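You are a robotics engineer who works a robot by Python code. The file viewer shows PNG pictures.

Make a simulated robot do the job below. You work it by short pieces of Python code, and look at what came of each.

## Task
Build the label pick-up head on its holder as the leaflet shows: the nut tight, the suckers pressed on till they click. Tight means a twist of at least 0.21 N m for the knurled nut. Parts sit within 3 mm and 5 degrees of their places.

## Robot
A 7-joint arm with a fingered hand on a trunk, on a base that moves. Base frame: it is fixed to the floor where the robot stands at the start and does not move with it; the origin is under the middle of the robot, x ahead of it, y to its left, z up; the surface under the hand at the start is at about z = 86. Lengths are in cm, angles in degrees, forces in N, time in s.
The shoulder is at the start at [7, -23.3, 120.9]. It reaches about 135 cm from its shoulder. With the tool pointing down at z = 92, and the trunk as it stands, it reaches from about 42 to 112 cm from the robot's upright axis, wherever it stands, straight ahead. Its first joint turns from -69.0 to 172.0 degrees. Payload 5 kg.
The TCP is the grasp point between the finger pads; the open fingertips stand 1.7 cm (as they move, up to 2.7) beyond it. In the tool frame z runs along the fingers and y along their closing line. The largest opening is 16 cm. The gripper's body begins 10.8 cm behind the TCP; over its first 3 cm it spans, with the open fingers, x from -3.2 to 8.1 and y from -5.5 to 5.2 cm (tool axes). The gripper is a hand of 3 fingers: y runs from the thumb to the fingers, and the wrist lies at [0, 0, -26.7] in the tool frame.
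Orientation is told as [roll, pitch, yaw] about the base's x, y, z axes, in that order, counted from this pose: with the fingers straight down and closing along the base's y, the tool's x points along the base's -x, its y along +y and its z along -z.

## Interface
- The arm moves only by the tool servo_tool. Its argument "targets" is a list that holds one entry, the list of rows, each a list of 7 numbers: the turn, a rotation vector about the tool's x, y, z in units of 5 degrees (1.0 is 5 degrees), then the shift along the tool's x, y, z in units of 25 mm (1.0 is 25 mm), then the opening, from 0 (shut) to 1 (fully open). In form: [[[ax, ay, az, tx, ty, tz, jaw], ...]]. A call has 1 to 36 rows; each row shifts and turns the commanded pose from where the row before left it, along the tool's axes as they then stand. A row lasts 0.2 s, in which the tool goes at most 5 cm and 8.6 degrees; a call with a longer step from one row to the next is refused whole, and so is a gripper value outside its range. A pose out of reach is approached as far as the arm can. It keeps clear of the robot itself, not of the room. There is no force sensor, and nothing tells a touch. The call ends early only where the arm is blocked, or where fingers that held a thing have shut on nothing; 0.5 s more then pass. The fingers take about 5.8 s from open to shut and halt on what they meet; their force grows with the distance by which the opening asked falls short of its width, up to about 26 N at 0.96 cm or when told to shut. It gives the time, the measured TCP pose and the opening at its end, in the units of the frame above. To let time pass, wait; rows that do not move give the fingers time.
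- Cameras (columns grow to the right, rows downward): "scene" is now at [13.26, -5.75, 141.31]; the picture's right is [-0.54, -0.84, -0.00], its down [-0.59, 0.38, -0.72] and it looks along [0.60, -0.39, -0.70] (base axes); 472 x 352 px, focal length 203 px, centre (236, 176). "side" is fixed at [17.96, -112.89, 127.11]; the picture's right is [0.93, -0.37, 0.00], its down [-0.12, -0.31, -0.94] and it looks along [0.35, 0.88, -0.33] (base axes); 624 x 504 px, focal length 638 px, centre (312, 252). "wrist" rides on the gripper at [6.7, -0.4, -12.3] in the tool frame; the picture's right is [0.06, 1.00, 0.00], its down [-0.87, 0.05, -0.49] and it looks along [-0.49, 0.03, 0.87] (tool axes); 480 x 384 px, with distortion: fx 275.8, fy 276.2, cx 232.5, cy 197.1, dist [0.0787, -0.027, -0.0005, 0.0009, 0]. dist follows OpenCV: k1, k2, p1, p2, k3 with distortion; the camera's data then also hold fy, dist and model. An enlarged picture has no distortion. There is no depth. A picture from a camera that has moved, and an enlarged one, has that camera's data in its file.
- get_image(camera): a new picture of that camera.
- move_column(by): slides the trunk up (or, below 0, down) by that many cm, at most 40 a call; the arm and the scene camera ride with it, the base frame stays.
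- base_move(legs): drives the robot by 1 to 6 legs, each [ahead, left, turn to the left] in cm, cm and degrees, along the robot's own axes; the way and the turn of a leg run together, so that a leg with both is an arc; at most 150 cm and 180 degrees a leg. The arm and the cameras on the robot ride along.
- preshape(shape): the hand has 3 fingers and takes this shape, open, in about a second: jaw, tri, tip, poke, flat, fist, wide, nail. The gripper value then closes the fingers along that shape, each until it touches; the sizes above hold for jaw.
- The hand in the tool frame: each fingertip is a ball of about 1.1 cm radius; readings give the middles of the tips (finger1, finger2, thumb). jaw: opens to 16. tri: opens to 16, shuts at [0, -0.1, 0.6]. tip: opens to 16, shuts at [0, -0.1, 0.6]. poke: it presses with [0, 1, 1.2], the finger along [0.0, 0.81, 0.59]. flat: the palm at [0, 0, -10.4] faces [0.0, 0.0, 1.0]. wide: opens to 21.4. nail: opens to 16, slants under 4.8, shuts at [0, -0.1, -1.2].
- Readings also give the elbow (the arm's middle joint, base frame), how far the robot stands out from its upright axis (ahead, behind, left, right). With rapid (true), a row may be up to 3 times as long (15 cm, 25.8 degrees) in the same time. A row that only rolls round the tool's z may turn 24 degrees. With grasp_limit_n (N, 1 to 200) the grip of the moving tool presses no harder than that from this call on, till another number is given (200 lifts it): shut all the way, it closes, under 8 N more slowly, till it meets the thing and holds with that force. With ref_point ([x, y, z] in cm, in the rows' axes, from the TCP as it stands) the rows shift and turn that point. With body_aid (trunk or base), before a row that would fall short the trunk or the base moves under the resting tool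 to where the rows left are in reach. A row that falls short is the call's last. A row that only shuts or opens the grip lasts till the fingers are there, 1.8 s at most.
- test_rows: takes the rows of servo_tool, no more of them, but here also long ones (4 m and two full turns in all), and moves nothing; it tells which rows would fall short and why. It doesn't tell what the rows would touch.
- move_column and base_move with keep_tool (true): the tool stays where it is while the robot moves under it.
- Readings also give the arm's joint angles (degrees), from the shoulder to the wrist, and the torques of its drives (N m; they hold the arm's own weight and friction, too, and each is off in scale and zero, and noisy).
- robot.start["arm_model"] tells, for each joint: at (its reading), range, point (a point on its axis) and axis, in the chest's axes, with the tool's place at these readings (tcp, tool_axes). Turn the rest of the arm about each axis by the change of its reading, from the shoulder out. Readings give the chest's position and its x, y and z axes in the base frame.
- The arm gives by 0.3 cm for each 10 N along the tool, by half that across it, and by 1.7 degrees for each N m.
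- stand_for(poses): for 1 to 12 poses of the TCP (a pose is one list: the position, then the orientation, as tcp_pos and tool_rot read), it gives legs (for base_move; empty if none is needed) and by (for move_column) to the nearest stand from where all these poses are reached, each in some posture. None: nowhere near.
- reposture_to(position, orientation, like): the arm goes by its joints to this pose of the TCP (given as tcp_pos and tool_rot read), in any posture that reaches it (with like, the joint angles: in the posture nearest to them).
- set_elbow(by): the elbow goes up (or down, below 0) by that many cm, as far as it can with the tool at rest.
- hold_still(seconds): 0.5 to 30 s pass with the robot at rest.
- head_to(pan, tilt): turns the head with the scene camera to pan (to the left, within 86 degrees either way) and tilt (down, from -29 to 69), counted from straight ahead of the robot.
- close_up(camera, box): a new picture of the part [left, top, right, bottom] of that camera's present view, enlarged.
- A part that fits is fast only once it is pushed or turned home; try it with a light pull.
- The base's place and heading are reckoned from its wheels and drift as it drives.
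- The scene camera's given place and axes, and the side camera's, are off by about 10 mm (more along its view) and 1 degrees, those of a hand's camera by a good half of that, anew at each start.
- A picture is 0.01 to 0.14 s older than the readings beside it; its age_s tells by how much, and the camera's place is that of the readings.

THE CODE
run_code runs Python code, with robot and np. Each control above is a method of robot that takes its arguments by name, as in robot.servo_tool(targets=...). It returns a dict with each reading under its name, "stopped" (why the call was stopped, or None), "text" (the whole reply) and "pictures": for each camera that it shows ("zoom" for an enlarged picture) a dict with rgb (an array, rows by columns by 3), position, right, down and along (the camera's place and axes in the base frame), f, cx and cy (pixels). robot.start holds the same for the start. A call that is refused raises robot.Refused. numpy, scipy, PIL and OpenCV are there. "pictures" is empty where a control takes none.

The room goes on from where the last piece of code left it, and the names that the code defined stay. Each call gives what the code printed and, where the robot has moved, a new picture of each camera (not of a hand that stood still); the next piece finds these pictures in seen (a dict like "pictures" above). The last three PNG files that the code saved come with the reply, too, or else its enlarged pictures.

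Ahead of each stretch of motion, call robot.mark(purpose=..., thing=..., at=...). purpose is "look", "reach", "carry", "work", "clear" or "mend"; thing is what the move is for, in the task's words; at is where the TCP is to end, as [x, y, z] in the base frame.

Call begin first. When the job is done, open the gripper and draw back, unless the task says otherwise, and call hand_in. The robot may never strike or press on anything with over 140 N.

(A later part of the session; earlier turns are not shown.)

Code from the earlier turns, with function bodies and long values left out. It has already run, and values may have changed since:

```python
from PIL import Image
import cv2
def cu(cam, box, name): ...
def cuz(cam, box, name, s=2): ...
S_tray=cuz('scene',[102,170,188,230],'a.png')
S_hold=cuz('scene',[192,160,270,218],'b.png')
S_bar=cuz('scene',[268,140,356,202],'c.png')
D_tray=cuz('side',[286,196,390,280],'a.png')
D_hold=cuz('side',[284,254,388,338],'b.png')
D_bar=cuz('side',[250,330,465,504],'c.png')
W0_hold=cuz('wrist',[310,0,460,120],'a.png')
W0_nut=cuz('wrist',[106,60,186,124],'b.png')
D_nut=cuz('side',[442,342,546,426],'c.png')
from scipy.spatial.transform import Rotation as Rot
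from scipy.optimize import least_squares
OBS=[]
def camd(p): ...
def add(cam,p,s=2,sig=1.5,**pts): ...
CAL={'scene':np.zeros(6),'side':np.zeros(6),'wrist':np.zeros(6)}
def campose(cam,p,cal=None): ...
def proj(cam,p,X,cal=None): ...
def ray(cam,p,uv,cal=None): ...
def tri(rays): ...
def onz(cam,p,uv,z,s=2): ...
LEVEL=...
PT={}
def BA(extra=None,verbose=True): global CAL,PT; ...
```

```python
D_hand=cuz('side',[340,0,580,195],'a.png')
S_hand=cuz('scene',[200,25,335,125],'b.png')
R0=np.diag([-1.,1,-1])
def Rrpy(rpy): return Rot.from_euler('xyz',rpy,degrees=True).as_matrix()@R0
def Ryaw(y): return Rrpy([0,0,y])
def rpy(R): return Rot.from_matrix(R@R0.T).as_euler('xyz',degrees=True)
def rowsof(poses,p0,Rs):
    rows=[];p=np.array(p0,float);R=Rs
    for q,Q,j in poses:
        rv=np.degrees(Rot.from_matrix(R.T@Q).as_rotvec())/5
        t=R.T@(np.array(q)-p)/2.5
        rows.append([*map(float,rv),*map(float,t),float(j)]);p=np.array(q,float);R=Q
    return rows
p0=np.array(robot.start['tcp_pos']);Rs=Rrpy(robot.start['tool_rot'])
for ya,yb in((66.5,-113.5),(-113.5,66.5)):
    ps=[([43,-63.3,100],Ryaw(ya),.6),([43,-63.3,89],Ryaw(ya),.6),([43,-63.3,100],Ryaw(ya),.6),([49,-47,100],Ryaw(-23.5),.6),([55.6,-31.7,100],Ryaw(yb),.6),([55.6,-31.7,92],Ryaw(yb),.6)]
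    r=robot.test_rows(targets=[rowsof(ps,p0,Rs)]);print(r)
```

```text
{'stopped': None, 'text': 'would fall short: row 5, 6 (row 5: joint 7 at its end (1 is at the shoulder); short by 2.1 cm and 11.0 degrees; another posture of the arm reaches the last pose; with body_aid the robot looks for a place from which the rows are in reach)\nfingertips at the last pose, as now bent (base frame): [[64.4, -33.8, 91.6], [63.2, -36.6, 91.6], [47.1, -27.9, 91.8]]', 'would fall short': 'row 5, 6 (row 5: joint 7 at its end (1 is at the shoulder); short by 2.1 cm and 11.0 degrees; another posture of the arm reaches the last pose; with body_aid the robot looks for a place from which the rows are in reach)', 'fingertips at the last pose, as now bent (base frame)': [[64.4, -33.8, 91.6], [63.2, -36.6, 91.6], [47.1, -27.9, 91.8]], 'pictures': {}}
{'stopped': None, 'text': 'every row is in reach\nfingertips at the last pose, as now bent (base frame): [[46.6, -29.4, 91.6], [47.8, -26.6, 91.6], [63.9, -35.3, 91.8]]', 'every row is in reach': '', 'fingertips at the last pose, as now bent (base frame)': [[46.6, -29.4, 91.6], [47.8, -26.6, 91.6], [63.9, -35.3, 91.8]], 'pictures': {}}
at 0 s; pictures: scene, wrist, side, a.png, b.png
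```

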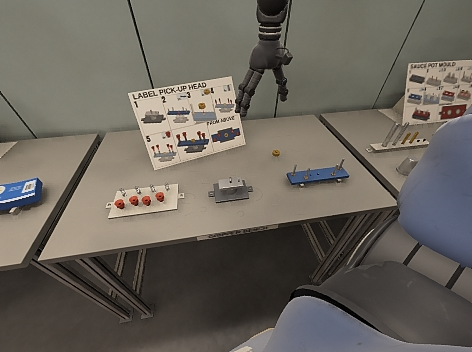

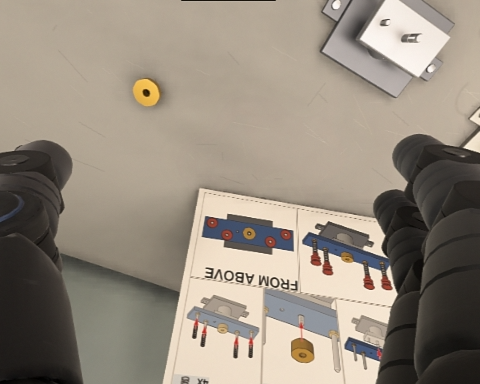

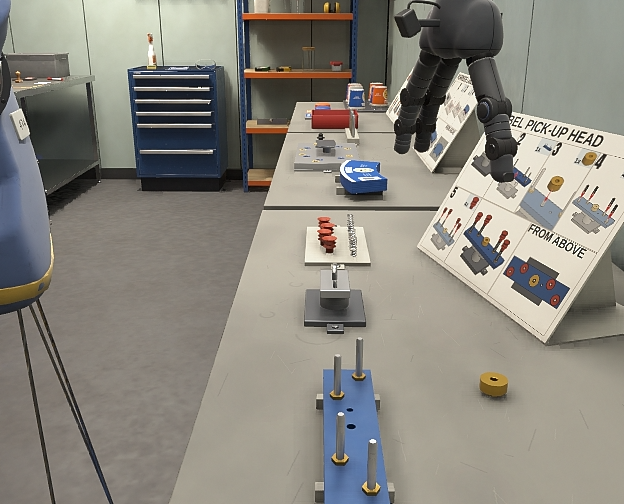

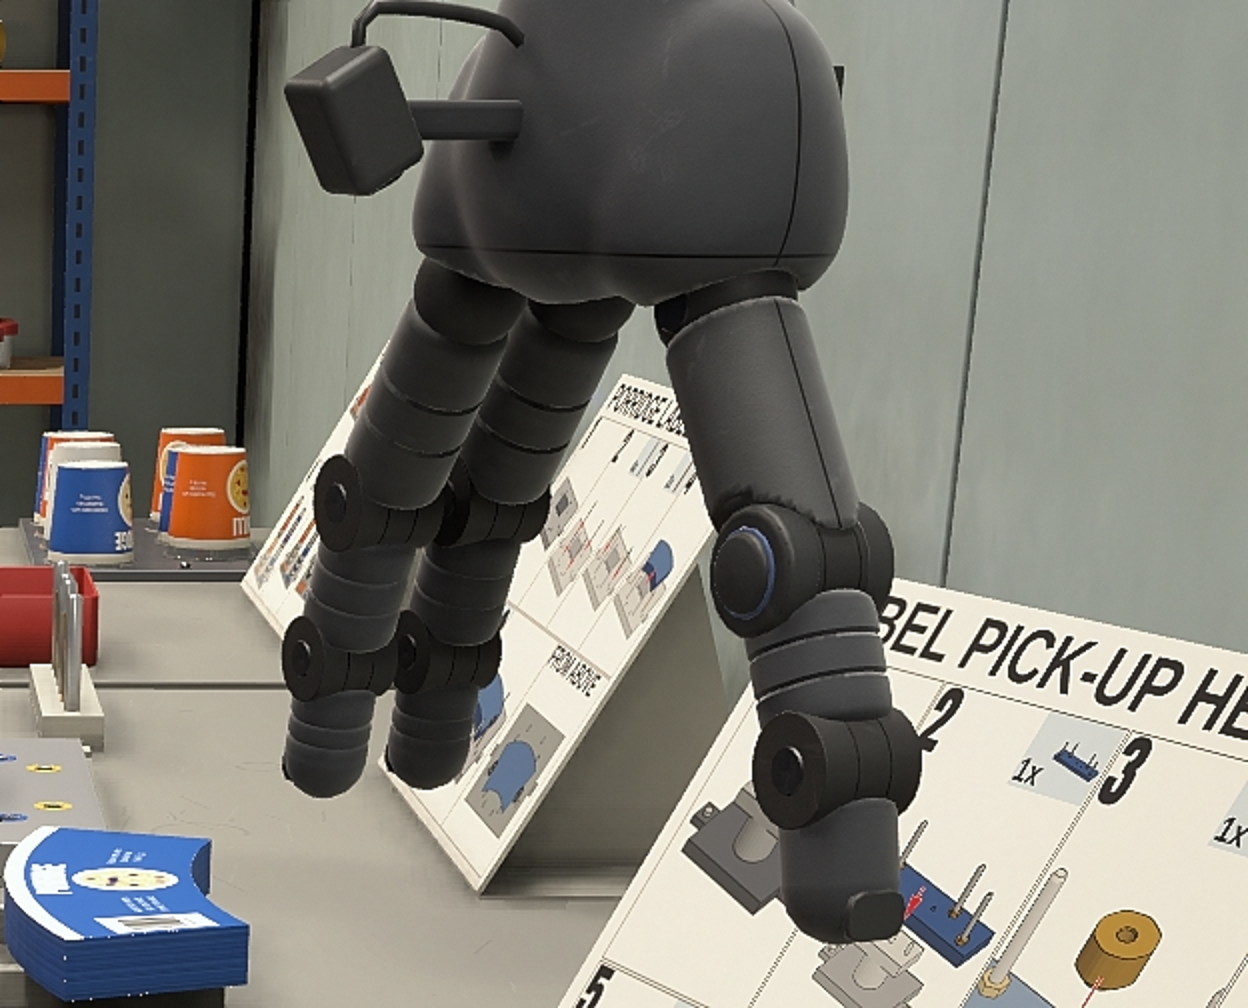

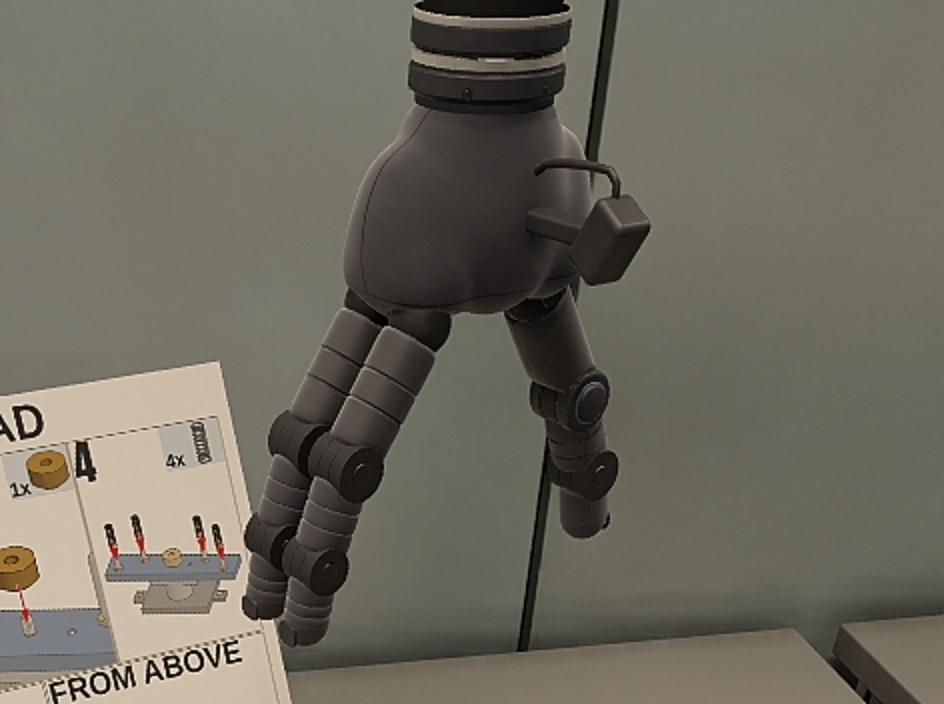

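```python
sp=robot.start['pictures']
for n,a,b in (('leaf BL',(155,170),(417,247)),('leaf BR',(246,145),(545,343))):
    print(n,tri([ray('scene',sp['scene'],a),ray('side',sp['side'],b)]))
EL=np.array([np.cos(np.radians(66.5)),np.sin(np.radians(66.5)),0]);EF=np.array([EL[1],-EL[0],0]);EZ=np.array([0,0,1.])
CMD={'p':np.array(robot.start['tcp_pos'],float),'e':np.array(robot.start['tool_rot'],float),'j':1.0}
LAST=robot.start
def show(r):
    for k in ('stopped','t','tcp_pos','tool_rot','finger_gap','fingertips','joint angles','joint torques','chest position'):
        if k in r: print(' ',k,r[k])
    print('  cmd',CMD['p'],CMD['e'],round(CMD['j'],3))
def send(states,quiet=False,**kw):
    """states: rows of [x,y,z,roll,pitch,yaw,jaw]"""
    global LAST
    for i in range(0,len(states),36):
        ch=states[i:i+36]
        rows=rowsof([(s[:3],Rrpy(s[3:6]),min(1,max(0,s[6]))) for s in ch],CMD['p'],Rrpy(CMD['e']))
        rows=[[0.0 if abs(v)<1e-9 else v for v in r] for r in rows]
        r=robot.servo_tool(targets=[rows],**kw); LAST=r
        s=np.array(ch[-1],float);CMD.update(p=s[:3].copy(),e=s[3:6].copy(),j=float(s[6]))
        if r['stopped']: print(r['text']);break
    if not quiet: show(r)
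    return r
def cur(): return np.array([*CMD['p'],*CMD['e'],CMD['j']])
def W(p=None,yaw=None,j=None,rp=(0,0)):
    c=cur()
    return np.array([*(c[:3] if p is None else p),*rp,c[5] if yaw is None else yaw,c[6] if j is None else j],float)
def plan(wps,v=3.5,w=7.5,rnd=0.3,ease=True):
    P=[cur()]+[np.array(x,float) for x in wps]
    def cost(d): return max(np.linalg.norm(d[:3])/v,np.linalg.norm(d[3:6])/w,abs(d[6])/0.034,1e-6)
    pts=[P[0]]
    for i in range(1,len(P)-1):
        ca,cb=cost(P[i]-P[i-1]),cost(P[i+1]-P[i]);m=rnd*min(ca,cb)
        a=P[i]+(P[i-1]-P[i])*min(.5,2*m/ca if ca>cb else m/ca);b=P[i]+(P[i+1]-P[i])*min(.5,2*m/cb if cb>ca else m/cb)
        for t in np.linspace(0,1,12): pts.append((1-t)**2*a+2*t*(1-t)*P[i]+t*t*b)
    pts.append(P[-1]);pts=np.array(pts)
    s=np.concatenate([[0],np.cumsum([cost(d) for d in np.diff(pts,axis=0)])]);L=s[-1]
    n=1
    while True:
        k=np.arange(n); pr=np.minimum(1,np.minimum((k+1)/3,(n-k)/3)) if ease else np.ones(n)
        if pr.sum()>=L-1e-9: break
        n+=1
    u=np.cumsum(pr)/pr.sum()*L
    return [np.array([np.interp(x,s,pts[:,c]) for c in range(7)]) for x in u]
def test(states):
    rows=rowsof([(s[:3],Rrpy(s[3:6]),s[6]) for s in states],CMD['p'],Rrpy(CMD['e']))
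    return robot.test_rows(targets=[rows])['text']
tgt=[43.0,-63.3,99.0]
st=plan([W(tgt,-113.5,0.52)])
print(len(st),test(st))
robot.mark(purpose='reach',thing='blue bar',at=tgt)
r=send(st)
```

```text
leaf BL (array([ 82.397, -12.029,  86.439]), [0.048370922702847735, 0.0483709227028428])
leaf BR (array([ 76.813, -53.486,  86.312]), [0.21066867165014144, 0.210668671650134])
18 every row is in reach
fingertips at the last pose, as now bent (base frame): [[51.8, -65.4, 98.7], [50.6, -68.2, 98.7], [34.5, -59.5, 98.9]]
  stopped None
  t 4.8
  tcp_pos [42.85, -63.07, 99.61]
  tool_rot [0.0, -0.2, -113.4]
  finger_gap 8.27
  fingertips [[1.51, 5.21, 0.62], [-1.49, 5.24, 0.63], [0.05, -5.43, 0.36]]
  joint angles [17.0, 120.2, -21.7, 127.8, -70.1, 20.6, 144.5]
  joint torques [8.16, 56.68, 19.46, -9.8, -0.04, 0.04, -0.08]
  chest position [0.13, -0.73, 120.9]
  cmd [ 43.  -63.3  99. ] [   0.     0.  -113.5] 0.52
at 5 s; pictures: scene, wrist, side
```

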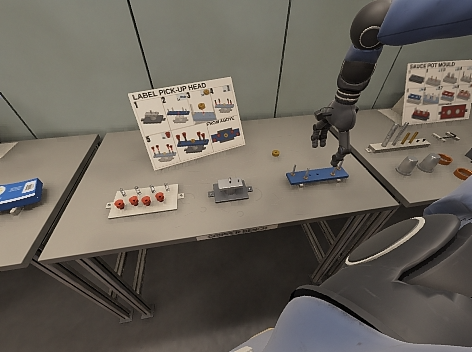

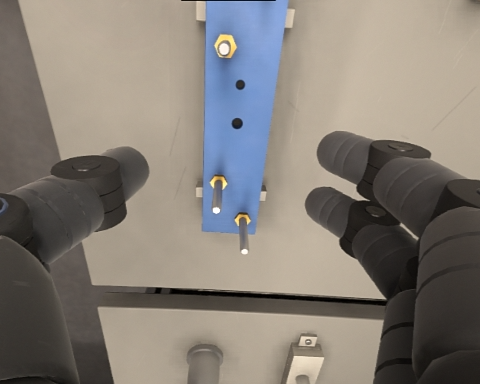

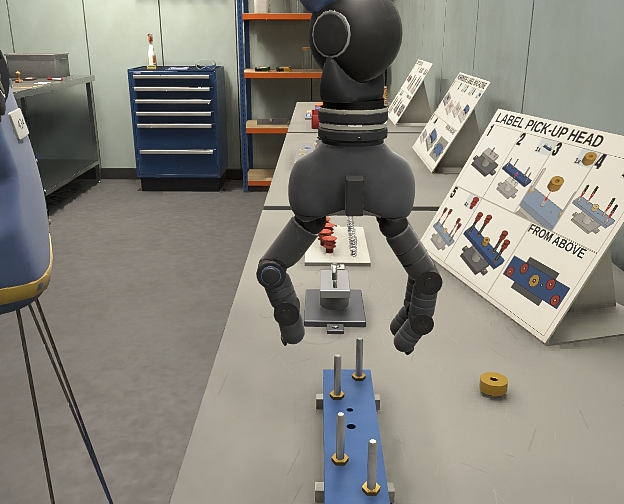

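```python
print(r['text'])
W1a=cuz('wrist',[160,20,310,140],'a.png')
W1b=cuz('wrist',[160,150,310,270],'b.png')
for p,ns in ((W1a,('P2','hs','hb')),(W1b,('P3','P4'))):
    for n in ns: print(n,2*proj('wrist',p,PT[n]))
S1=cuz('scene',[268,140,356,202],'c.png')
for n in ('nut','P1','P2','P3','P4','hs','hb'): print(n,2*proj('scene',S1,PT[n]))
```

```text
t: 4.8
tcp_pos: [42.85, -63.07, 99.61]
tool_rot: [0.0, -0.2, -113.4]
finger_gap: 8.27
shape: jaw
fingertips: [[1.51, 5.21, 0.62], [-1.49, 5.24, 0.63], [0.05, -5.43, 0.36]]
joint angles: [17.0, 120.2, -21.7, 127.8, -70.1, 20.6, 144.5]
joint torques: [8.16, 56.68, 19.46, -9.8, -0.04, 0.04, -0.08]
elbow: [2.64, -72.4, 147.75]
joints allow a turn about the tool's z of: [30.0, -320.0]
trunk travel left (down, up): [-59.9, 34.1]
robot x, y, heading: [0.29, 0.07, 0.2]
stands out: [52.0, 28.0, 28.0, 83.2]
chest position: [0.13, -0.73, 120.9]
chest axes: [[1.0, 0.0, -0.0014], [0.0, 1.0, 0.0058], [0.0014, -0.0058, 1.0]]
head pan, tilt: [-32.7, 43.9]
P2 [364.328 246.104]
hs [478.889 450.255]
hb [461.912 687.493]
P3 [327.502 418.963]
P4 [510.554 677.829]
nut [ 85.407 149.342]
P1 [290.734 285.34 ]
P2 [434.295 321.411]
P3 [738.54  284.235]
P4 [805.751 223.965]
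hs [451.215 396.847]
hb [529.888 386.945]
at 5 s; pictures: a.png, b.png, c.png
```

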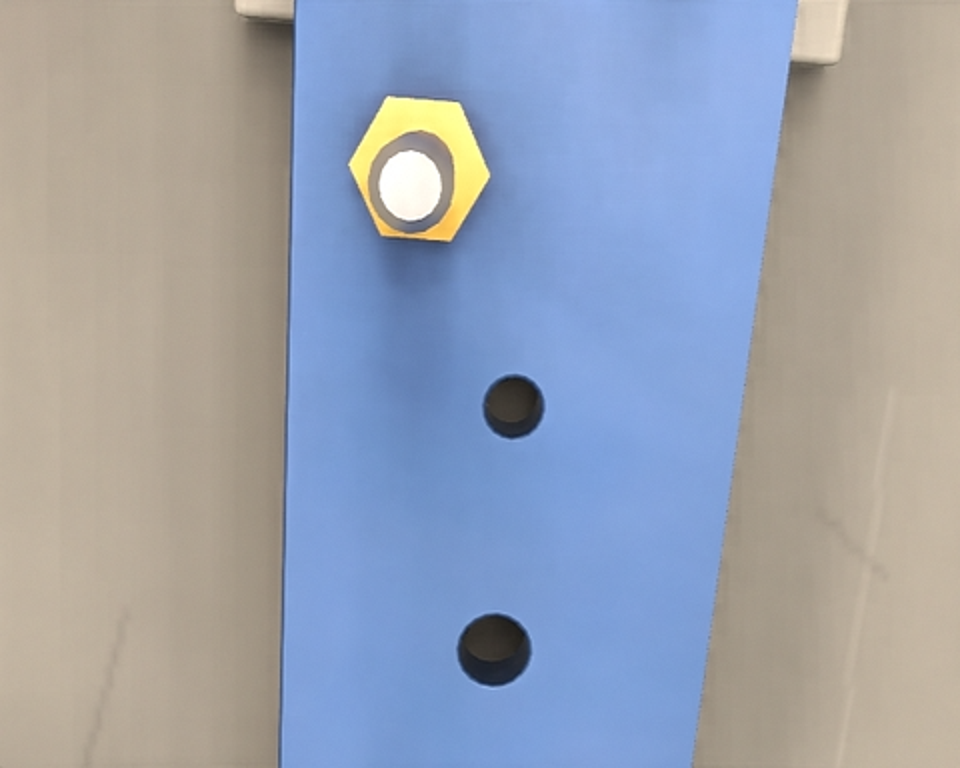

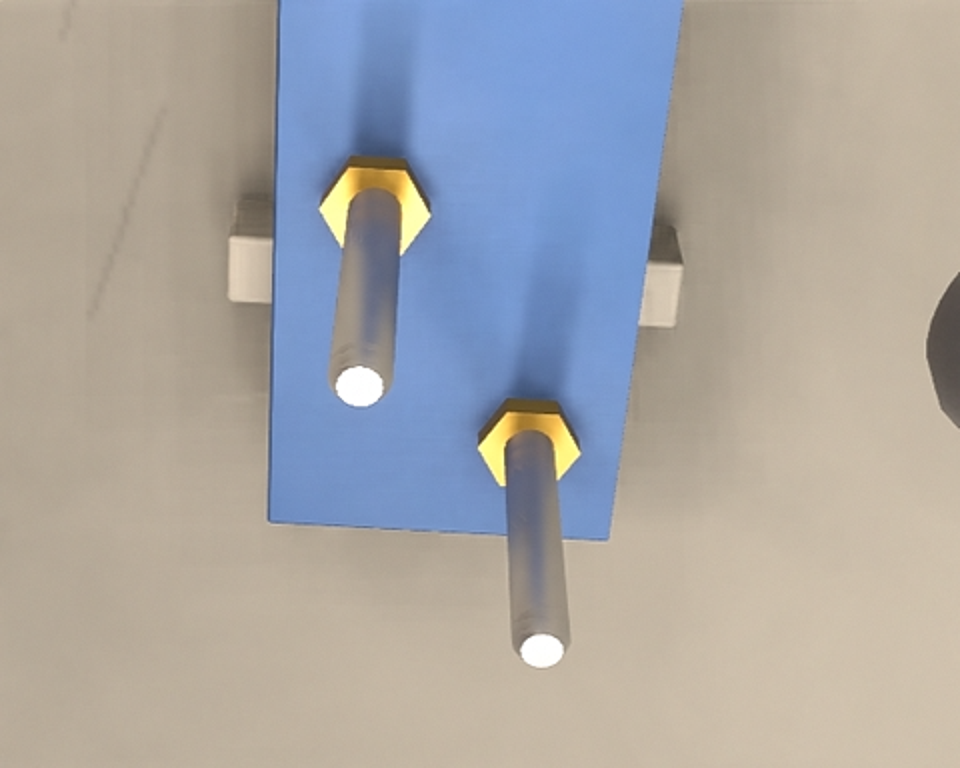

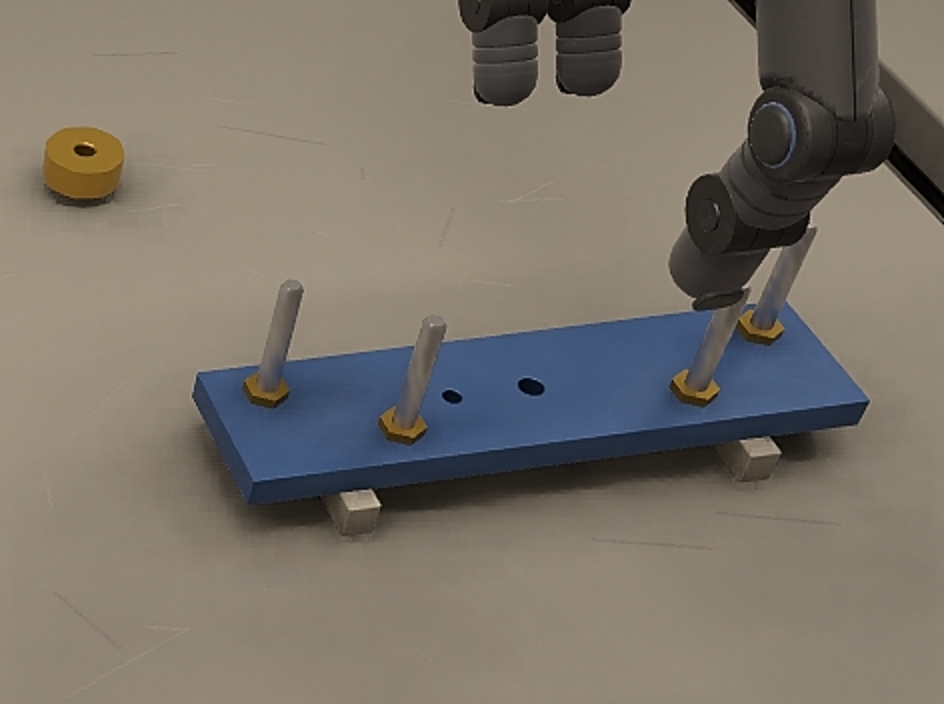

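```python
add('wrist',W1a,sig=2,P2=(410,185),hs=(514,406),hb=(494.5,650))
add('wrist',W1b,sig=2,P3=(359,386),P4=(541.5,650),bFR=(270,522),bBR=(609,540))
add('scene',S_bar,sig=2,bFR=(875,400))
def vkey(c,p): return (c,)+tuple(np.round(p['position'],2))
def BA(extra=None,verbose=True,only=None):
    global CAL,PT,VIEW
    cnt={}
    for o in OBS: cnt[o[2]]=cnt.get(o[2],0)+1
    names=sorted(n for n in cnt if cnt[n]>1)
    ob=[o for o in OBS if o[2] in names]
    X0=[PT[m] if m in PT else tri([ray(c,p,uv) for c,p,n,uv,s in ob if n==m])[0] for m in names]
    cams=['scene','side','wrist']
    views=sorted({vkey(c,p) for c,p,n,uv,s in ob if c=='wrist'});nv=len(views);o0=18+6*nv
    ci=np.array([cams.index(o[0]) for o in ob]);pi=np.array([names.index(o[2]) for o in ob])
    vi=np.array([views.index(vkey(o[0],o[1])) if o[0]=='wrist' else nv for o in ob])
    Z={c:np.zeros(6) for c in cams}
    O=np.array([campose(o[0],o[1],Z)[0] for o in ob]);RR=np.array([campose(o[0],o[1],Z)[1] for o in ob])
    F=np.array([o[1]['f'] for o in ob]);C=np.array([[o[1]['cx'],o[1]['cy']] for o in ob]);UV=np.array([o[3] for o in ob]);SG=np.array([o[4] for o in ob])
    def un(x):
        return {c:x[6*i:6*i+6] for i,c in enumerate(cams)},{n:x[o0+3*i:o0+3+3*i] for i,n in enumerate(names)}
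    def rep(x):
        V=np.vstack([x[18:o0].reshape(-1,6),np.zeros(6)]);D=x[:18].reshape(3,6)[ci]+V[vi]
        X=x[o0:].reshape(-1,3)[pi]
        q=np.einsum('nij,ni->nj',RR,X-O)-D[:,:3]
        q=Rot.from_rotvec(-np.radians(D[:,3:])).apply(q)
        return (C+F[:,None]*q[:,:2]/q[:,2:]-UV)/SG[:,None]
    def res(x):
        cal,P=un(x); r=list(rep(x).ravel())
        r+=list((x[18:o0].reshape(-1,6)/np.array([.04]*3+[.08]*3)).ravel())
        for c in cams:
            k=0.6 if c=='wrist' else 1
            r+=list(cal[c]/(k*np.array([.6,.6,1.,.6,.6,.6])))
        for g in LEVEL:
            z=np.array([P[n][2] for n in g if n in P]); r+=list((z-z.mean())/0.01)
        if extra: r+=list(extra(cal,P))
        return np.array(r)
    s=least_squares(res,np.concatenate([CAL[c] for c in cams]+[np.zeros(6*nv)]+X0))
    CAL,PT=un(s.x);VIEW=dict(zip(views,s.x[18:o0].reshape(-1,6)))
    if verbose:
        sd=np.sqrt(np.diag(np.linalg.inv(s.jac.T@s.jac))); sc,sp=un(sd);e=np.linalg.norm(rep(s.x),axis=1)
        print('chi2',2*s.cost,len(s.fun)-len(s.x))
        for c in cams: print(c,CAL[c],sc[c])
        for v in VIEW: print(np.array(v[1:]),VIEW[v])
        for i,n in enumerate(names):
            if only is None or n in only: print(n,PT[n],sp[n],np.round(e[pi==i],1))
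LEVEL[1].append('bFR')
BA()
```

```text
chi2 24.123313863322966 81
scene [ 0.541 -0.341 -0.395  0.489  0.29   0.428] [0.293 0.352 0.489 0.202 0.213 0.17 ]
side [0.215 0.517 0.741 0.026 0.879 0.192] [0.304 0.378 0.483 0.094 0.226 0.162]
wrist [ 0.105  0.409  0.377 -0.178  0.32  -0.079] [0.122 0.205 0.318 0.218 0.215 0.222]
[ 45.16 -56.71 111.82] [-0.002  0.001  0.004 -0.003  0.001 -0.013]
[ 56.29 -50.1  125.1 ] [ 0.004  0.005 -0.002 -0.006  0.014  0.009]
F1 [74.659  1.073 90.169] [0.301 0.403 0.422] [0.1 0.2]
F2 [72.676 -3.532 90.168] [0.275 0.366 0.422] [0.3 0.4]
F3 [70.671 -8.138 90.168] [0.249 0.329 0.422] [0.3 0.2]
F4 [ 68.683 -12.713  90.17 ] [0.225 0.293 0.422] [0.1 0.3]
K1 [69.67   3.057 89.42 ] [0.285 0.412 0.423] [0.1 0.2]
K2 [68.579 -1.272 89.42 ] [0.264 0.377 0.423] [0. 0.]
K3 [66.238 -4.756 89.42 ] [0.242 0.347 0.423] [0.1 0.1]
K4 [65.437 -9.14  89.42 ] [0.223 0.314 0.423] [0.2 0.2]
P1 [ 48.388 -55.09   93.519] [0.076 0.09  0.397] [0.4 0.2]
P2 [ 44.41  -57.741  93.518] [0.085 0.092 0.396] [0.2 0.1 0.1]
P3 [ 40.02  -67.797  93.517] [0.119 0.159 0.396] [0.9 0.4 0.2]
P4 [ 40.8   -72.493  93.519] [0.128 0.187 0.396] [0.4 0.1 0.1]
bBL [ 50.508 -53.92   88.428] [0.074 0.085 0.416] [0.6 0.3]
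bFL [ 45.417 -51.694  88.425] [0.078 0.079 0.416] [0.9 0.8]
bFR [ 36.287 -72.715  88.429] [0.146 0.194 0.416] [0.1 0.3]
hBL [ 59.62  -28.846  90.805] [0.138 0.175 0.411] [0.2 0.8 0.8]
hBR [ 56.356 -36.463  90.804] [0.108 0.127 0.411] [0.7 0.1 0.5]
hFL [ 55.695 -27.139  90.804] [0.131 0.18  0.411] [0.5 0.7 0.5]
hFR [ 52.36  -34.766  90.806] [0.109 0.141 0.411] [0.7 0.4]
hb [ 43.393 -63.29   88.431] [0.094 0.121 0.416] [0.6 0.6 0.1]
hs [ 44.591 -60.55   88.43 ] [0.085 0.103 0.416] [0.6 0.2 0.1]
nut [ 63.565 -60.215  87.646] [0.13  0.115 0.434] [0.2 0.  0.1]
pin [ 54.812 -34.547  91.943] [0.1   0.124 0.406] [0.3 0.2 0.2]
scL [ 58.868 -25.197  86.713] [0.143 0.193 0.426] [0.1 0. ]
scR [ 53.151 -38.38   86.713] [0.092 0.106 0.426] [0.2 0.  0.1]
stud [ 56.001 -31.767  93.387] [0.11  0.141 0.402] [1.7 1.  0.2]
tBL [78.765  3.051 86.601] [0.328 0.428 0.435] [0.5 0.3]
tBR [ 70.001 -17.056  86.599] [0.218 0.269 0.435] [0.4 0.5]
tFL [67.849  7.791 86.601] [0.294 0.451 0.435] [0.6 0.5]
tFR [ 59.05  -12.393  86.601] [0.188 0.284 0.434] [0.1 0. ]
at 5 s; pictures: none, as the robot has not moved
```

```python
def tips(r):
    R=Rrpy(r['tool_rot']);return np.array(r['tcp_pos'])+np.array(r['fingertips'])@R.T
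def boxat(cam,X,half):
    full=robot.get_image(camera=cam)['pictures'][cam];H,Wd=full['rgb'].shape[:2]
    u=proj(cam,full,X);hw=half;hh=half*H/Wd
    x0=int(round(min(max(u[0]-hw,0),Wd-2*hw)));y0=int(round(min(max(u[1]-hh,0),H-2*hh)))
    return [x0,y0,int(x0+2*hw),int(y0+2*hh)]
def look(cam,X,half,name,s=2): return cuz(cam,boxat(cam,X,half),name,s)
def overlay(cam,p,name,spheres=(),pts=(),s=2):
    im=cv2.resize(p['rgb'],None,fx=s,fy=s,interpolation=cv2.INTER_CUBIC)
    o,R=campose(cam,p)
    for X,rad in spheres:
        d=X-o;d/=np.linalg.norm(d);a=np.cross(d,R[:,0]);a/=np.linalg.norm(a);b=np.cross(d,a)
        for t in np.linspace(0,2*np.pi,60):
            u=proj(cam,p,X+rad*(a*np.cos(t)+b*np.sin(t)))*s;cv2.circle(im,(int(u[0]),int(u[1])),1,(0,255,0),-1)
    for X in pts:
        u=proj(cam,p,X)*s;cv2.drawMarker(im,(int(u[0]),int(u[1])),(255,0,255),cv2.MARKER_CROSS,9,1)
    Image.fromarray(im).save(name)
T=tips(r)
for cam,half,nm in (('side',80,'a.png'),('scene',40,'b.png'),('wrist',150,'c.png')):
    p=look(cam,np.array(r['tcp_pos']),half,nm);overlay(cam,p,nm,[(T[0],1.1),(T[1],1.1),(T[2],1.25)],T)
    globals()['T1_'+cam]=p;print(cam,2*proj(cam,p,T))
```

```text
side [[1030.461  498.118]
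 [1062.973  608.199]
 [ 177.302  525.229]]
scene [[337.155 275.004]
 [427.815 264.386]
 [562.81  481.445]]
wrist [[829.937 296.323]
 [786.04  463.677]
 [125.007 348.383]]
at 5 s; pictures: a.png, b.png, c.png
```

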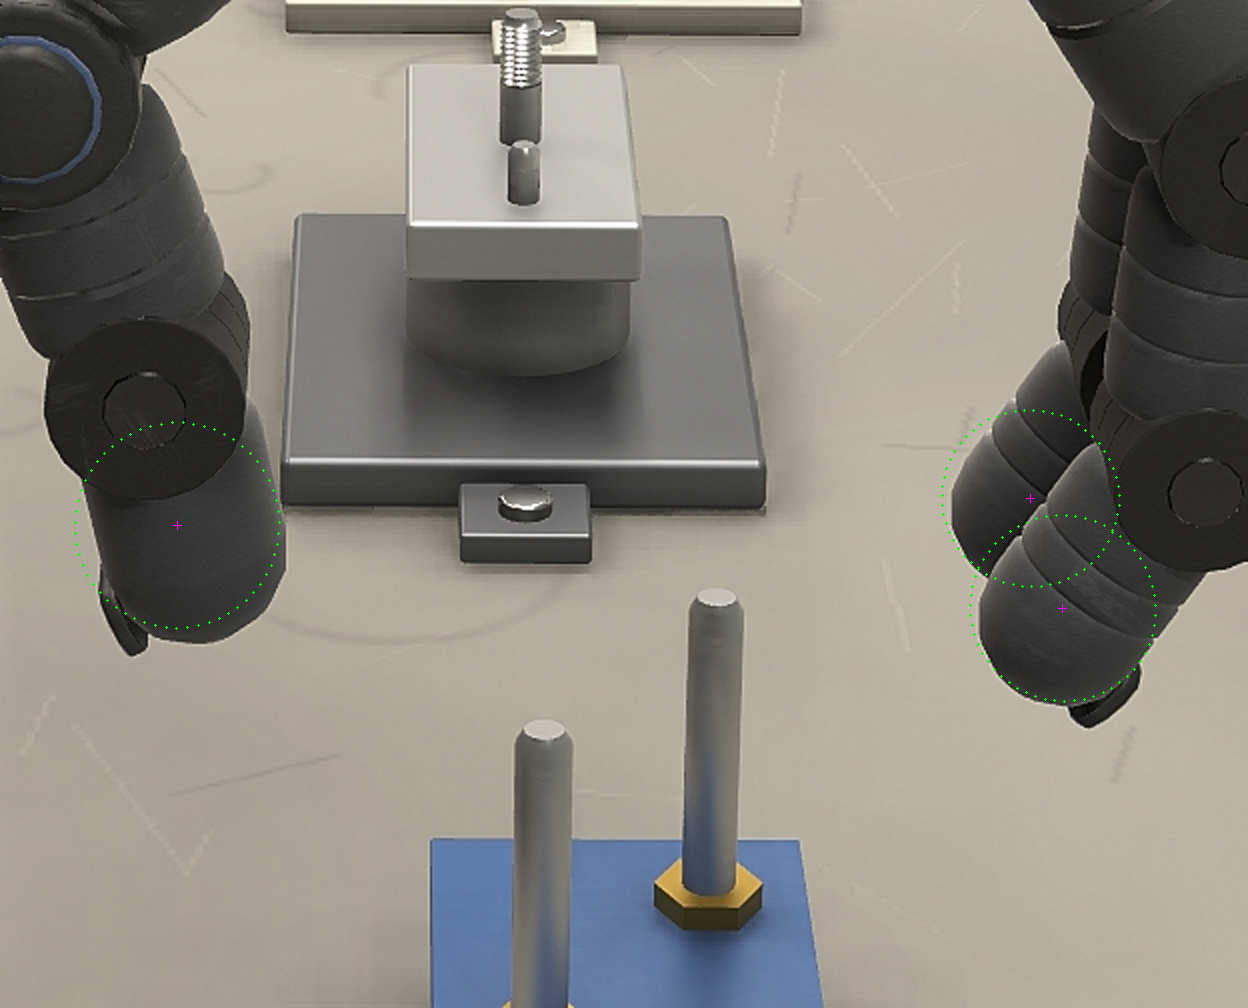

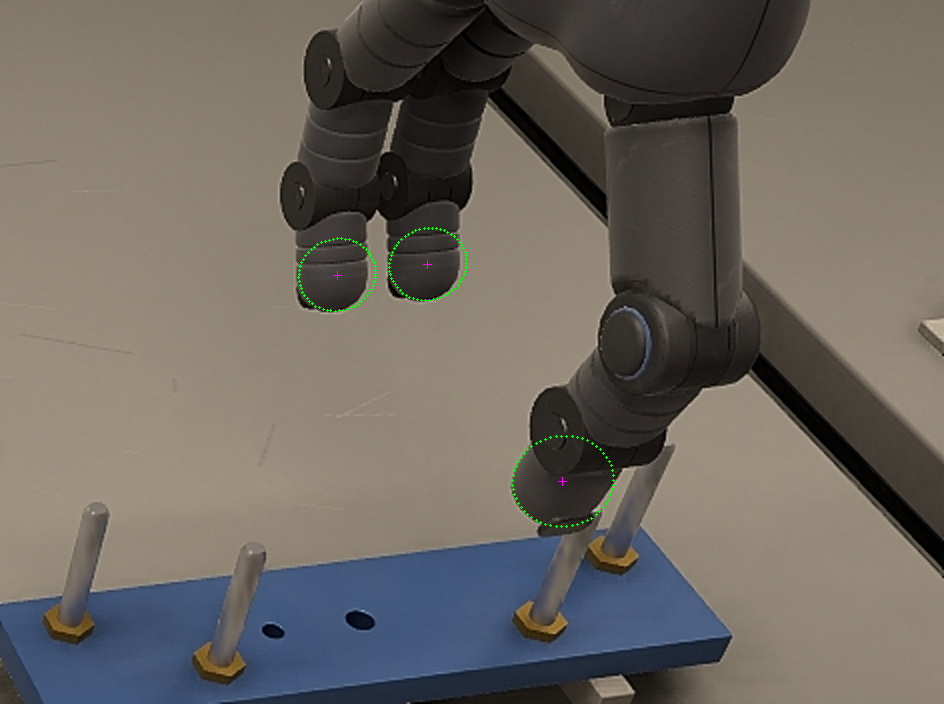

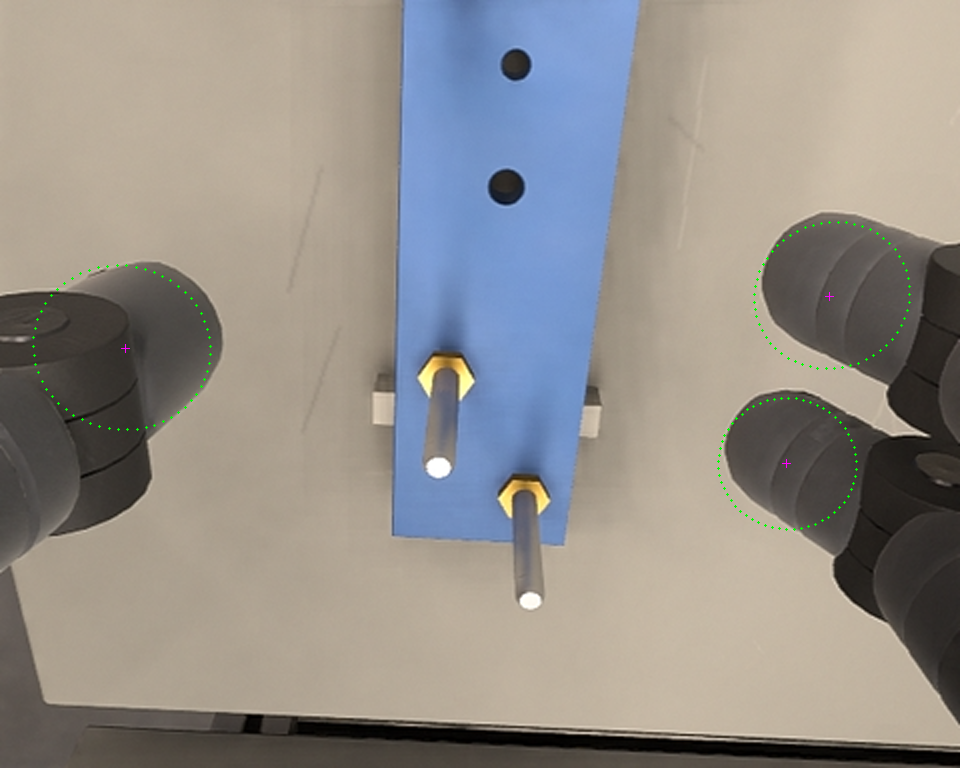

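```python
add('wrist',T1_wrist,sig=4,f1a=(833,283),f2a=(787,452));add('scene',T1_scene,sig=2.5,f1a=(332,277),f2a=(425,266));add('side',T1_side,sig=5,f1a=(1033,503),f2a=(1064,615))
KNOWN={'f1a':T[0],'f2a':T[1]}
def extra(cal,P): return np.concatenate([(P[n]-KNOWN[n])/0.08 for n in KNOWN])
BA(extra,only=['hb','hs','P1','P4','stud','pin','nut','hBL'])
def sync(r=None):
    r=r or LAST
    e=np.array(r['tool_rot'],float);e[2]+=360*round((CMD['e'][2]-e[2])/360)
    CMD['p']=np.array(r['tcp_pos'],float);CMD['e']=e
def syncp(r=None): CMD['p']=np.array((r or LAST)['tcp_pos'],float)
syncp()
d=PT['P1']-PT['P4'];print(np.degrees(np.arctan2(d[1],d[0])))
g=PT['hb']+np.array([0,0,-0.1]);print(g)
robot.mark(purpose='reach',thing='blue bar',at=list(map(float,g)))
r=send(plan([W(g,-113.5,0.43)],v=2.0))
```

```text
chi2 26.69438577029837 93
scene [ 0.465 -0.405 -0.654  0.486  0.338  0.475] [0.277 0.264 0.342 0.188 0.202 0.142]
side [0.095 0.404 0.47  0.021 0.942 0.22 ] [0.224 0.137 0.312 0.088 0.185 0.154]
wrist [ 0.054  0.588  0.259 -0.021  0.319 -0.021] [0.096 0.1   0.101 0.18  0.209 0.185]
[ 45.16 -56.71 111.82] [-0.003  0.008  0.006 -0.003 -0.002 -0.003]
[ 56.29 -50.1  125.1 ] [ 0.004 -0.001 -0.004  0.002  0.018  0.002]
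P1 [ 48.345 -55.123  93.618] [0.055 0.062 0.074] [0.3 0.2]
P4 [ 40.714 -72.567  93.619] [0.076 0.09  0.073] [0.3 0.1 0.1]
hBL [ 59.64  -28.821  90.892] [0.124 0.151 0.094] [0.2 0.8 0.8]
hb [ 43.328 -63.338  88.512] [0.056 0.06  0.086] [0.6 0.6 0.2]
hs [ 44.533 -60.589  88.51 ] [0.052 0.054 0.086] [0.6 0.2 0.2]
nut [ 63.56  -60.279  87.723] [0.088 0.082 0.1  ] [0.2 0.  0.1]
pin [ 54.814 -34.53   92.032] [0.094 0.108 0.089] [0.3 0.2 0.1]
stud [ 56.012 -31.742  93.48 ] [0.101 0.12  0.088] [1.7 1.  0.3]
66.37350907728093
[ 43.328 -63.338  88.412]
  stopped None
  t 6.9
  tcp_pos [43.27, -63.39, 88.34]
  tool_rot [0.0, -0.2, -113.3]
  finger_gap 6.86
  fingertips [[1.47, 4.59, 0.62], [-1.48, 4.48, 0.61], [-0.04, -4.6, 0.41]]
  joint angles [12.6, 112.7, -27.3, 127.2, -66.2, 9.3, 144.5]
  joint torques [10.86, 62.79, 19.33, -5.08, 0.13, -0.17, -0.03]
  chest position [0.21, -0.76, 120.84]
  cmd [ 43.328 -63.338  88.412] [   0.     0.  -113.5] 0.43
at 7 s; pictures: scene, wrist, side
```

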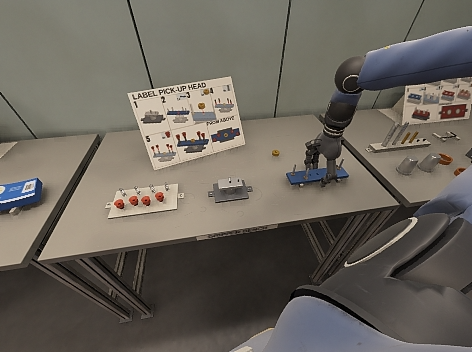

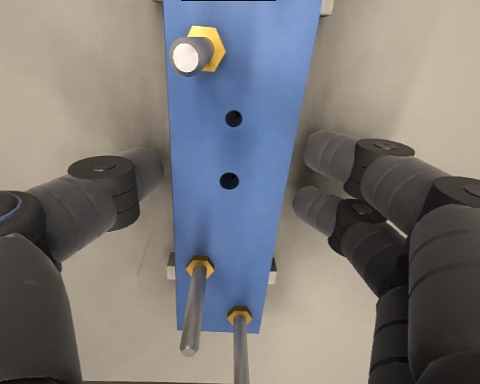

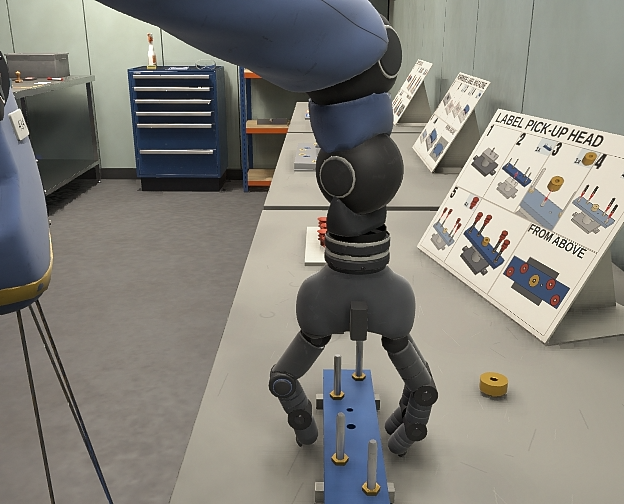

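```python
W2=cuz('wrist',[130,20,350,196],'a.png')
for n in ('P2','hs','hb'): print(n,2*proj('wrist',W2,PT[n]))
def grip(j,n=1,**kw):
    s=cur();s[6]=j
    return send([s]*n,**kw)
r=grip(0.25,grasp_limit_n=18)
p=look('side',np.array(r['tcp_pos']),60,'b.png')
W2g=cuz('wrist',[130,20,350,196],'c.png')
```

```text
P2 [239.029 177.948]
hs [449.653 429.717]
hb [429.72  701.381]
  stopped None
  t 8.6
  tcp_pos [43.33, -63.55, 88.15]
  tool_rot [-0.1, -0.2, -113.3]
  finger_gap 5.18
  fingertips [[1.52, 3.59, 0.72], [-1.53, 3.62, 0.64], [0.05, -3.72, 0.34]]
  joint angles [12.5, 112.6, -27.3, 127.0, -66.2, 9.2, 144.4]
  joint torques [10.75, 62.86, 20.87, -6.36, 0.07, -0.36, -0.02]
  chest position [0.22, -0.76, 120.84]
  cmd [ 43.328 -63.338  88.412] [   0.     0.  -113.5] 0.25
at 9 s; pictures: scene, wrist, side, a.png, b.png, c.png
```

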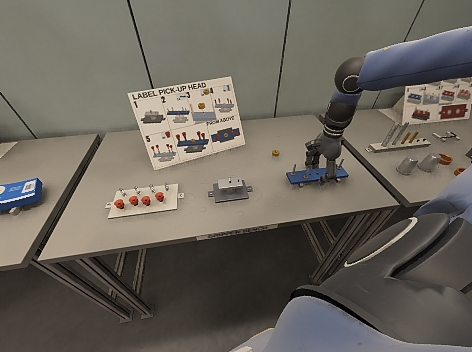

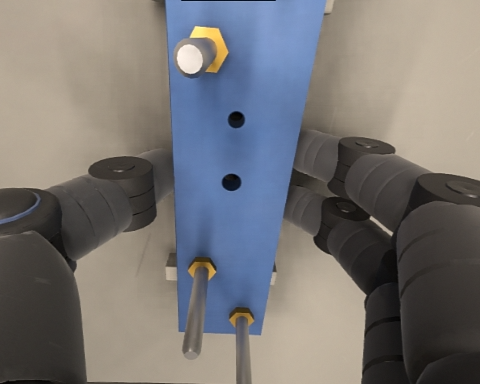

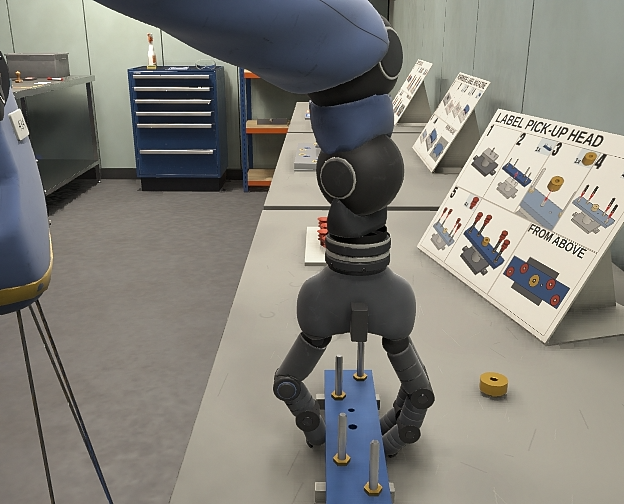

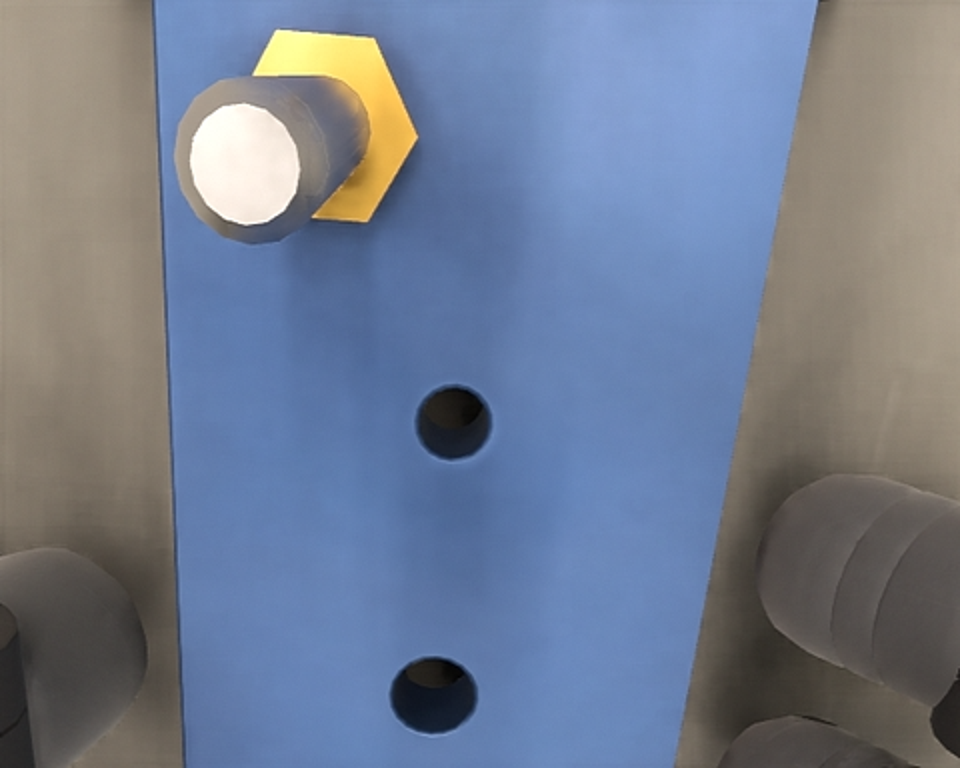

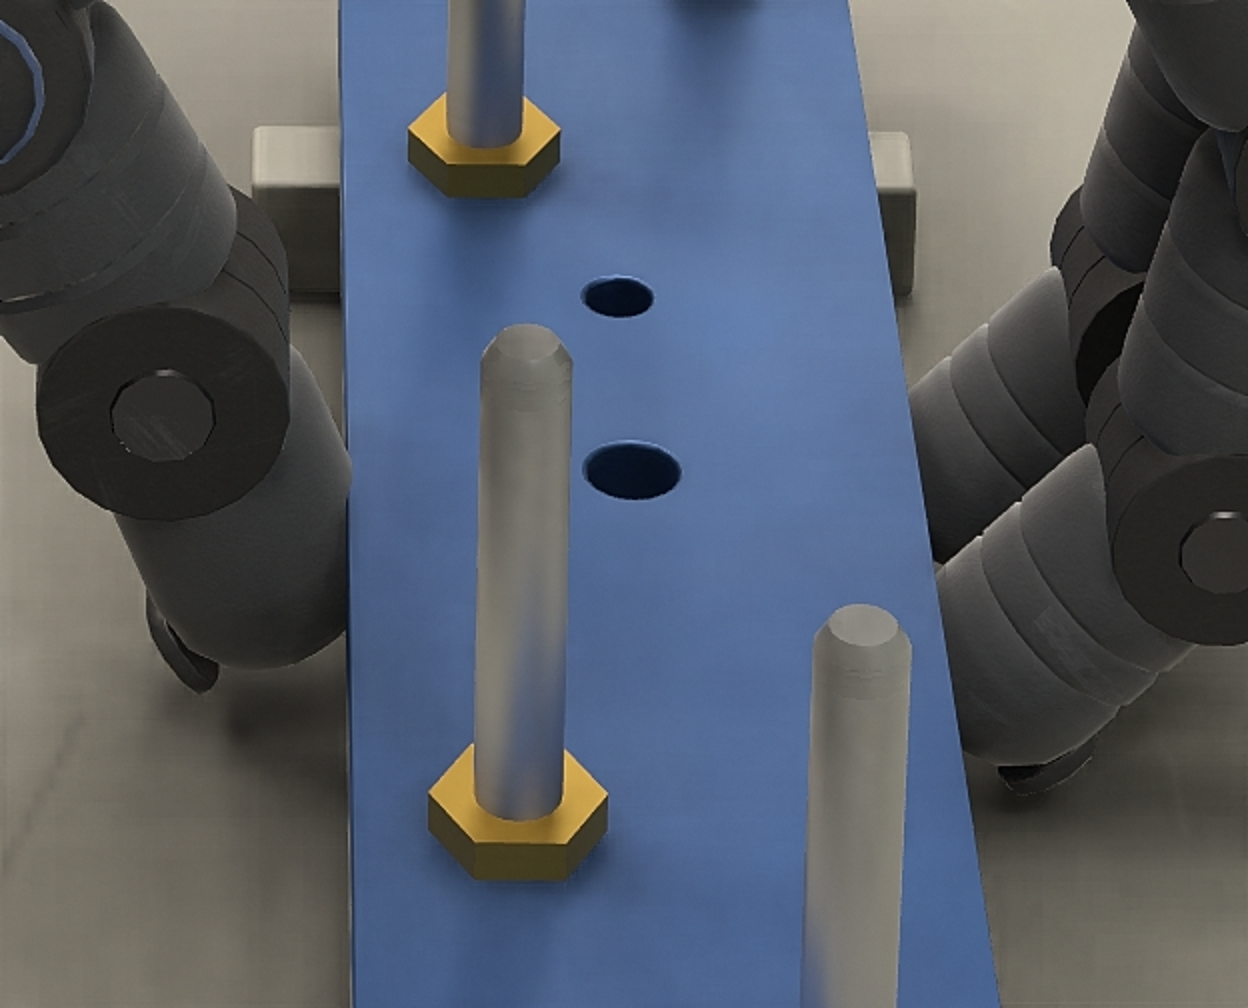

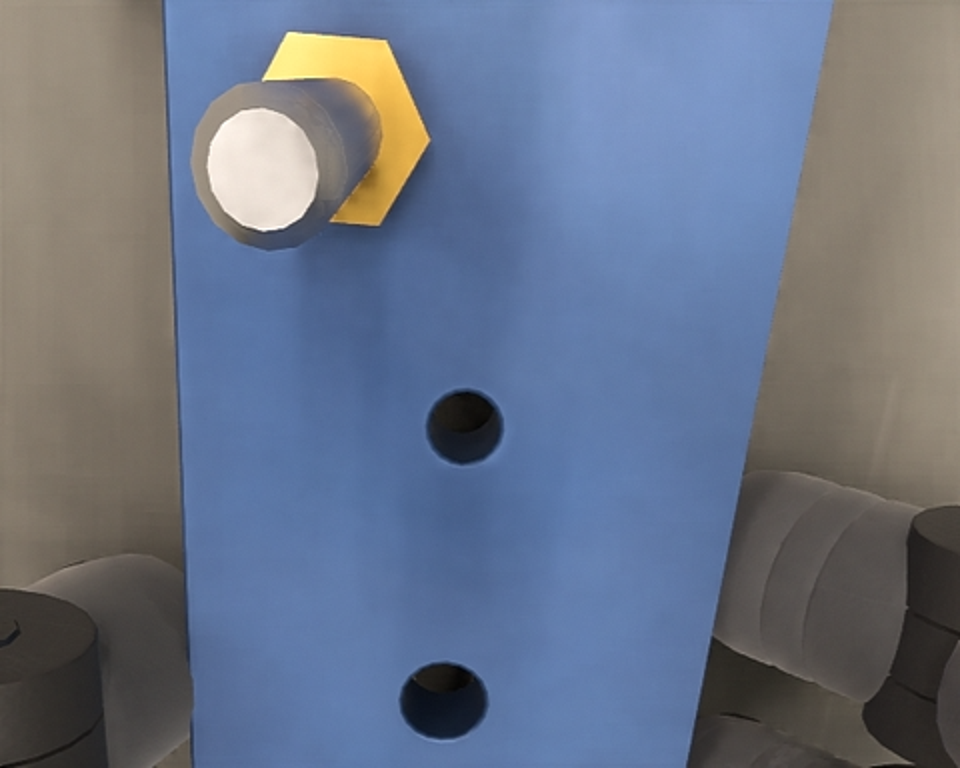

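```python
add('wrist',W2,sig=2,P2=(245,164),hs=(454,422),hb=(434,695))
BA(extra,only=['hb','hs','P1','P2','P3','P4','stud','pin','nut','hBL'])
BAR0={n:PT[n].copy() for n in ('hb','hs','P1','P2','P3','P4','bBL','bFL','bFR')}
a=CMD['p'].copy();s=PT['stud']
tgt=[s[0],s[1],95.8]
st=plan([W([a[0],a[1],94.0]),W([a[0]+3,a[1]+7,99],-68),W([s[0],s[1],99],66.5),W(tgt,66.5)],v=2.5,w=8.2,rnd=0.5)
print(len(st),test(st[:36]))
robot.mark(purpose='carry',thing='blue bar',at=list(map(float,tgt)))
r=send(st)
```

```text
chi2 28.02435802398298 99
scene [ 0.465 -0.372 -0.689  0.508  0.324  0.476] [0.273 0.262 0.295 0.186 0.201 0.142]
side [0.086 0.405 0.44  0.02  0.948 0.201] [0.223 0.137 0.271 0.087 0.184 0.152]
wrist [ 0.029  0.64   0.266  0.043  0.351 -0.013] [0.073 0.079 0.088 0.154 0.185 0.182]
[ 45.16 -56.71 111.82] [ 0.007 -0.01  -0.003  0.022  0.015 -0.001]
[ 45.67 -57.07 100.53] [-0.011  0.019  0.007 -0.016 -0.017 -0.   ]
[ 56.29 -50.1  125.1 ] [ 0.005 -0.    -0.003 -0.003  0.02   0.001]
P1 [ 48.351 -55.119  93.61 ] [0.054 0.062 0.072] [0.3 0.2]
P2 [ 44.348 -57.779  93.609] [0.051 0.052 0.072] [0.3 0.1 0.1 0.1]
P3 [ 39.938 -67.865  93.61 ] [0.066 0.071 0.072] [1.  0.3 0.3]
P4 [ 40.717 -72.571  93.611] [0.074 0.081 0.072] [0.3 0.1 0.1]
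hBL [ 59.653 -28.803  90.883] [0.122 0.132 0.092] [0.2 0.8 0.8]
hb [ 43.338 -63.337  88.499] [0.053 0.059 0.08 ] [0.7 0.6 0.2 0.2]
hs [ 44.543 -60.585  88.497] [0.049 0.052 0.08 ] [0.7 0.2 0.1 0.2]
nut [ 63.575 -60.281  87.719] [0.081 0.082 0.096] [0.3 0.  0.1]
pin [ 54.824 -34.516  92.023] [0.092 0.093 0.087] [0.3 0.2 0.1]
stud [ 56.023 -31.726  93.471] [0.1   0.103 0.087] [1.8 1.  0.3]
27 every row is in reach
fingertips at the last pose, as now bent (base frame): [[52.1, -31.8, 94.9], [53.3, -29.1, 94.9], [59.4, -33.3, 95.1]]
  stopped None
  t 15.1
  tcp_pos [55.98, -31.81, 95.59]
  tool_rot [0.2, -0.2, 66.5]
  finger_gap 5.15
  fingertips [[1.52, 3.59, 0.72], [-1.53, 3.62, 0.64], [0.0, -3.7, 0.5]]
  joint angles [-35.1, 134.4, 32.5, 133.3, -57.2, 17.3, 7.5]
  joint torques [29.77, 29.25, 18.42, -9.34, 0.09, -0.12, -0.05]
  chest position [0.44, -0.63, 120.82]
  cmd [ 56.023 -31.726  95.8  ] [ 0.   0.  66.5] 0.25
at 15 s; pictures: scene, wrist, side
```

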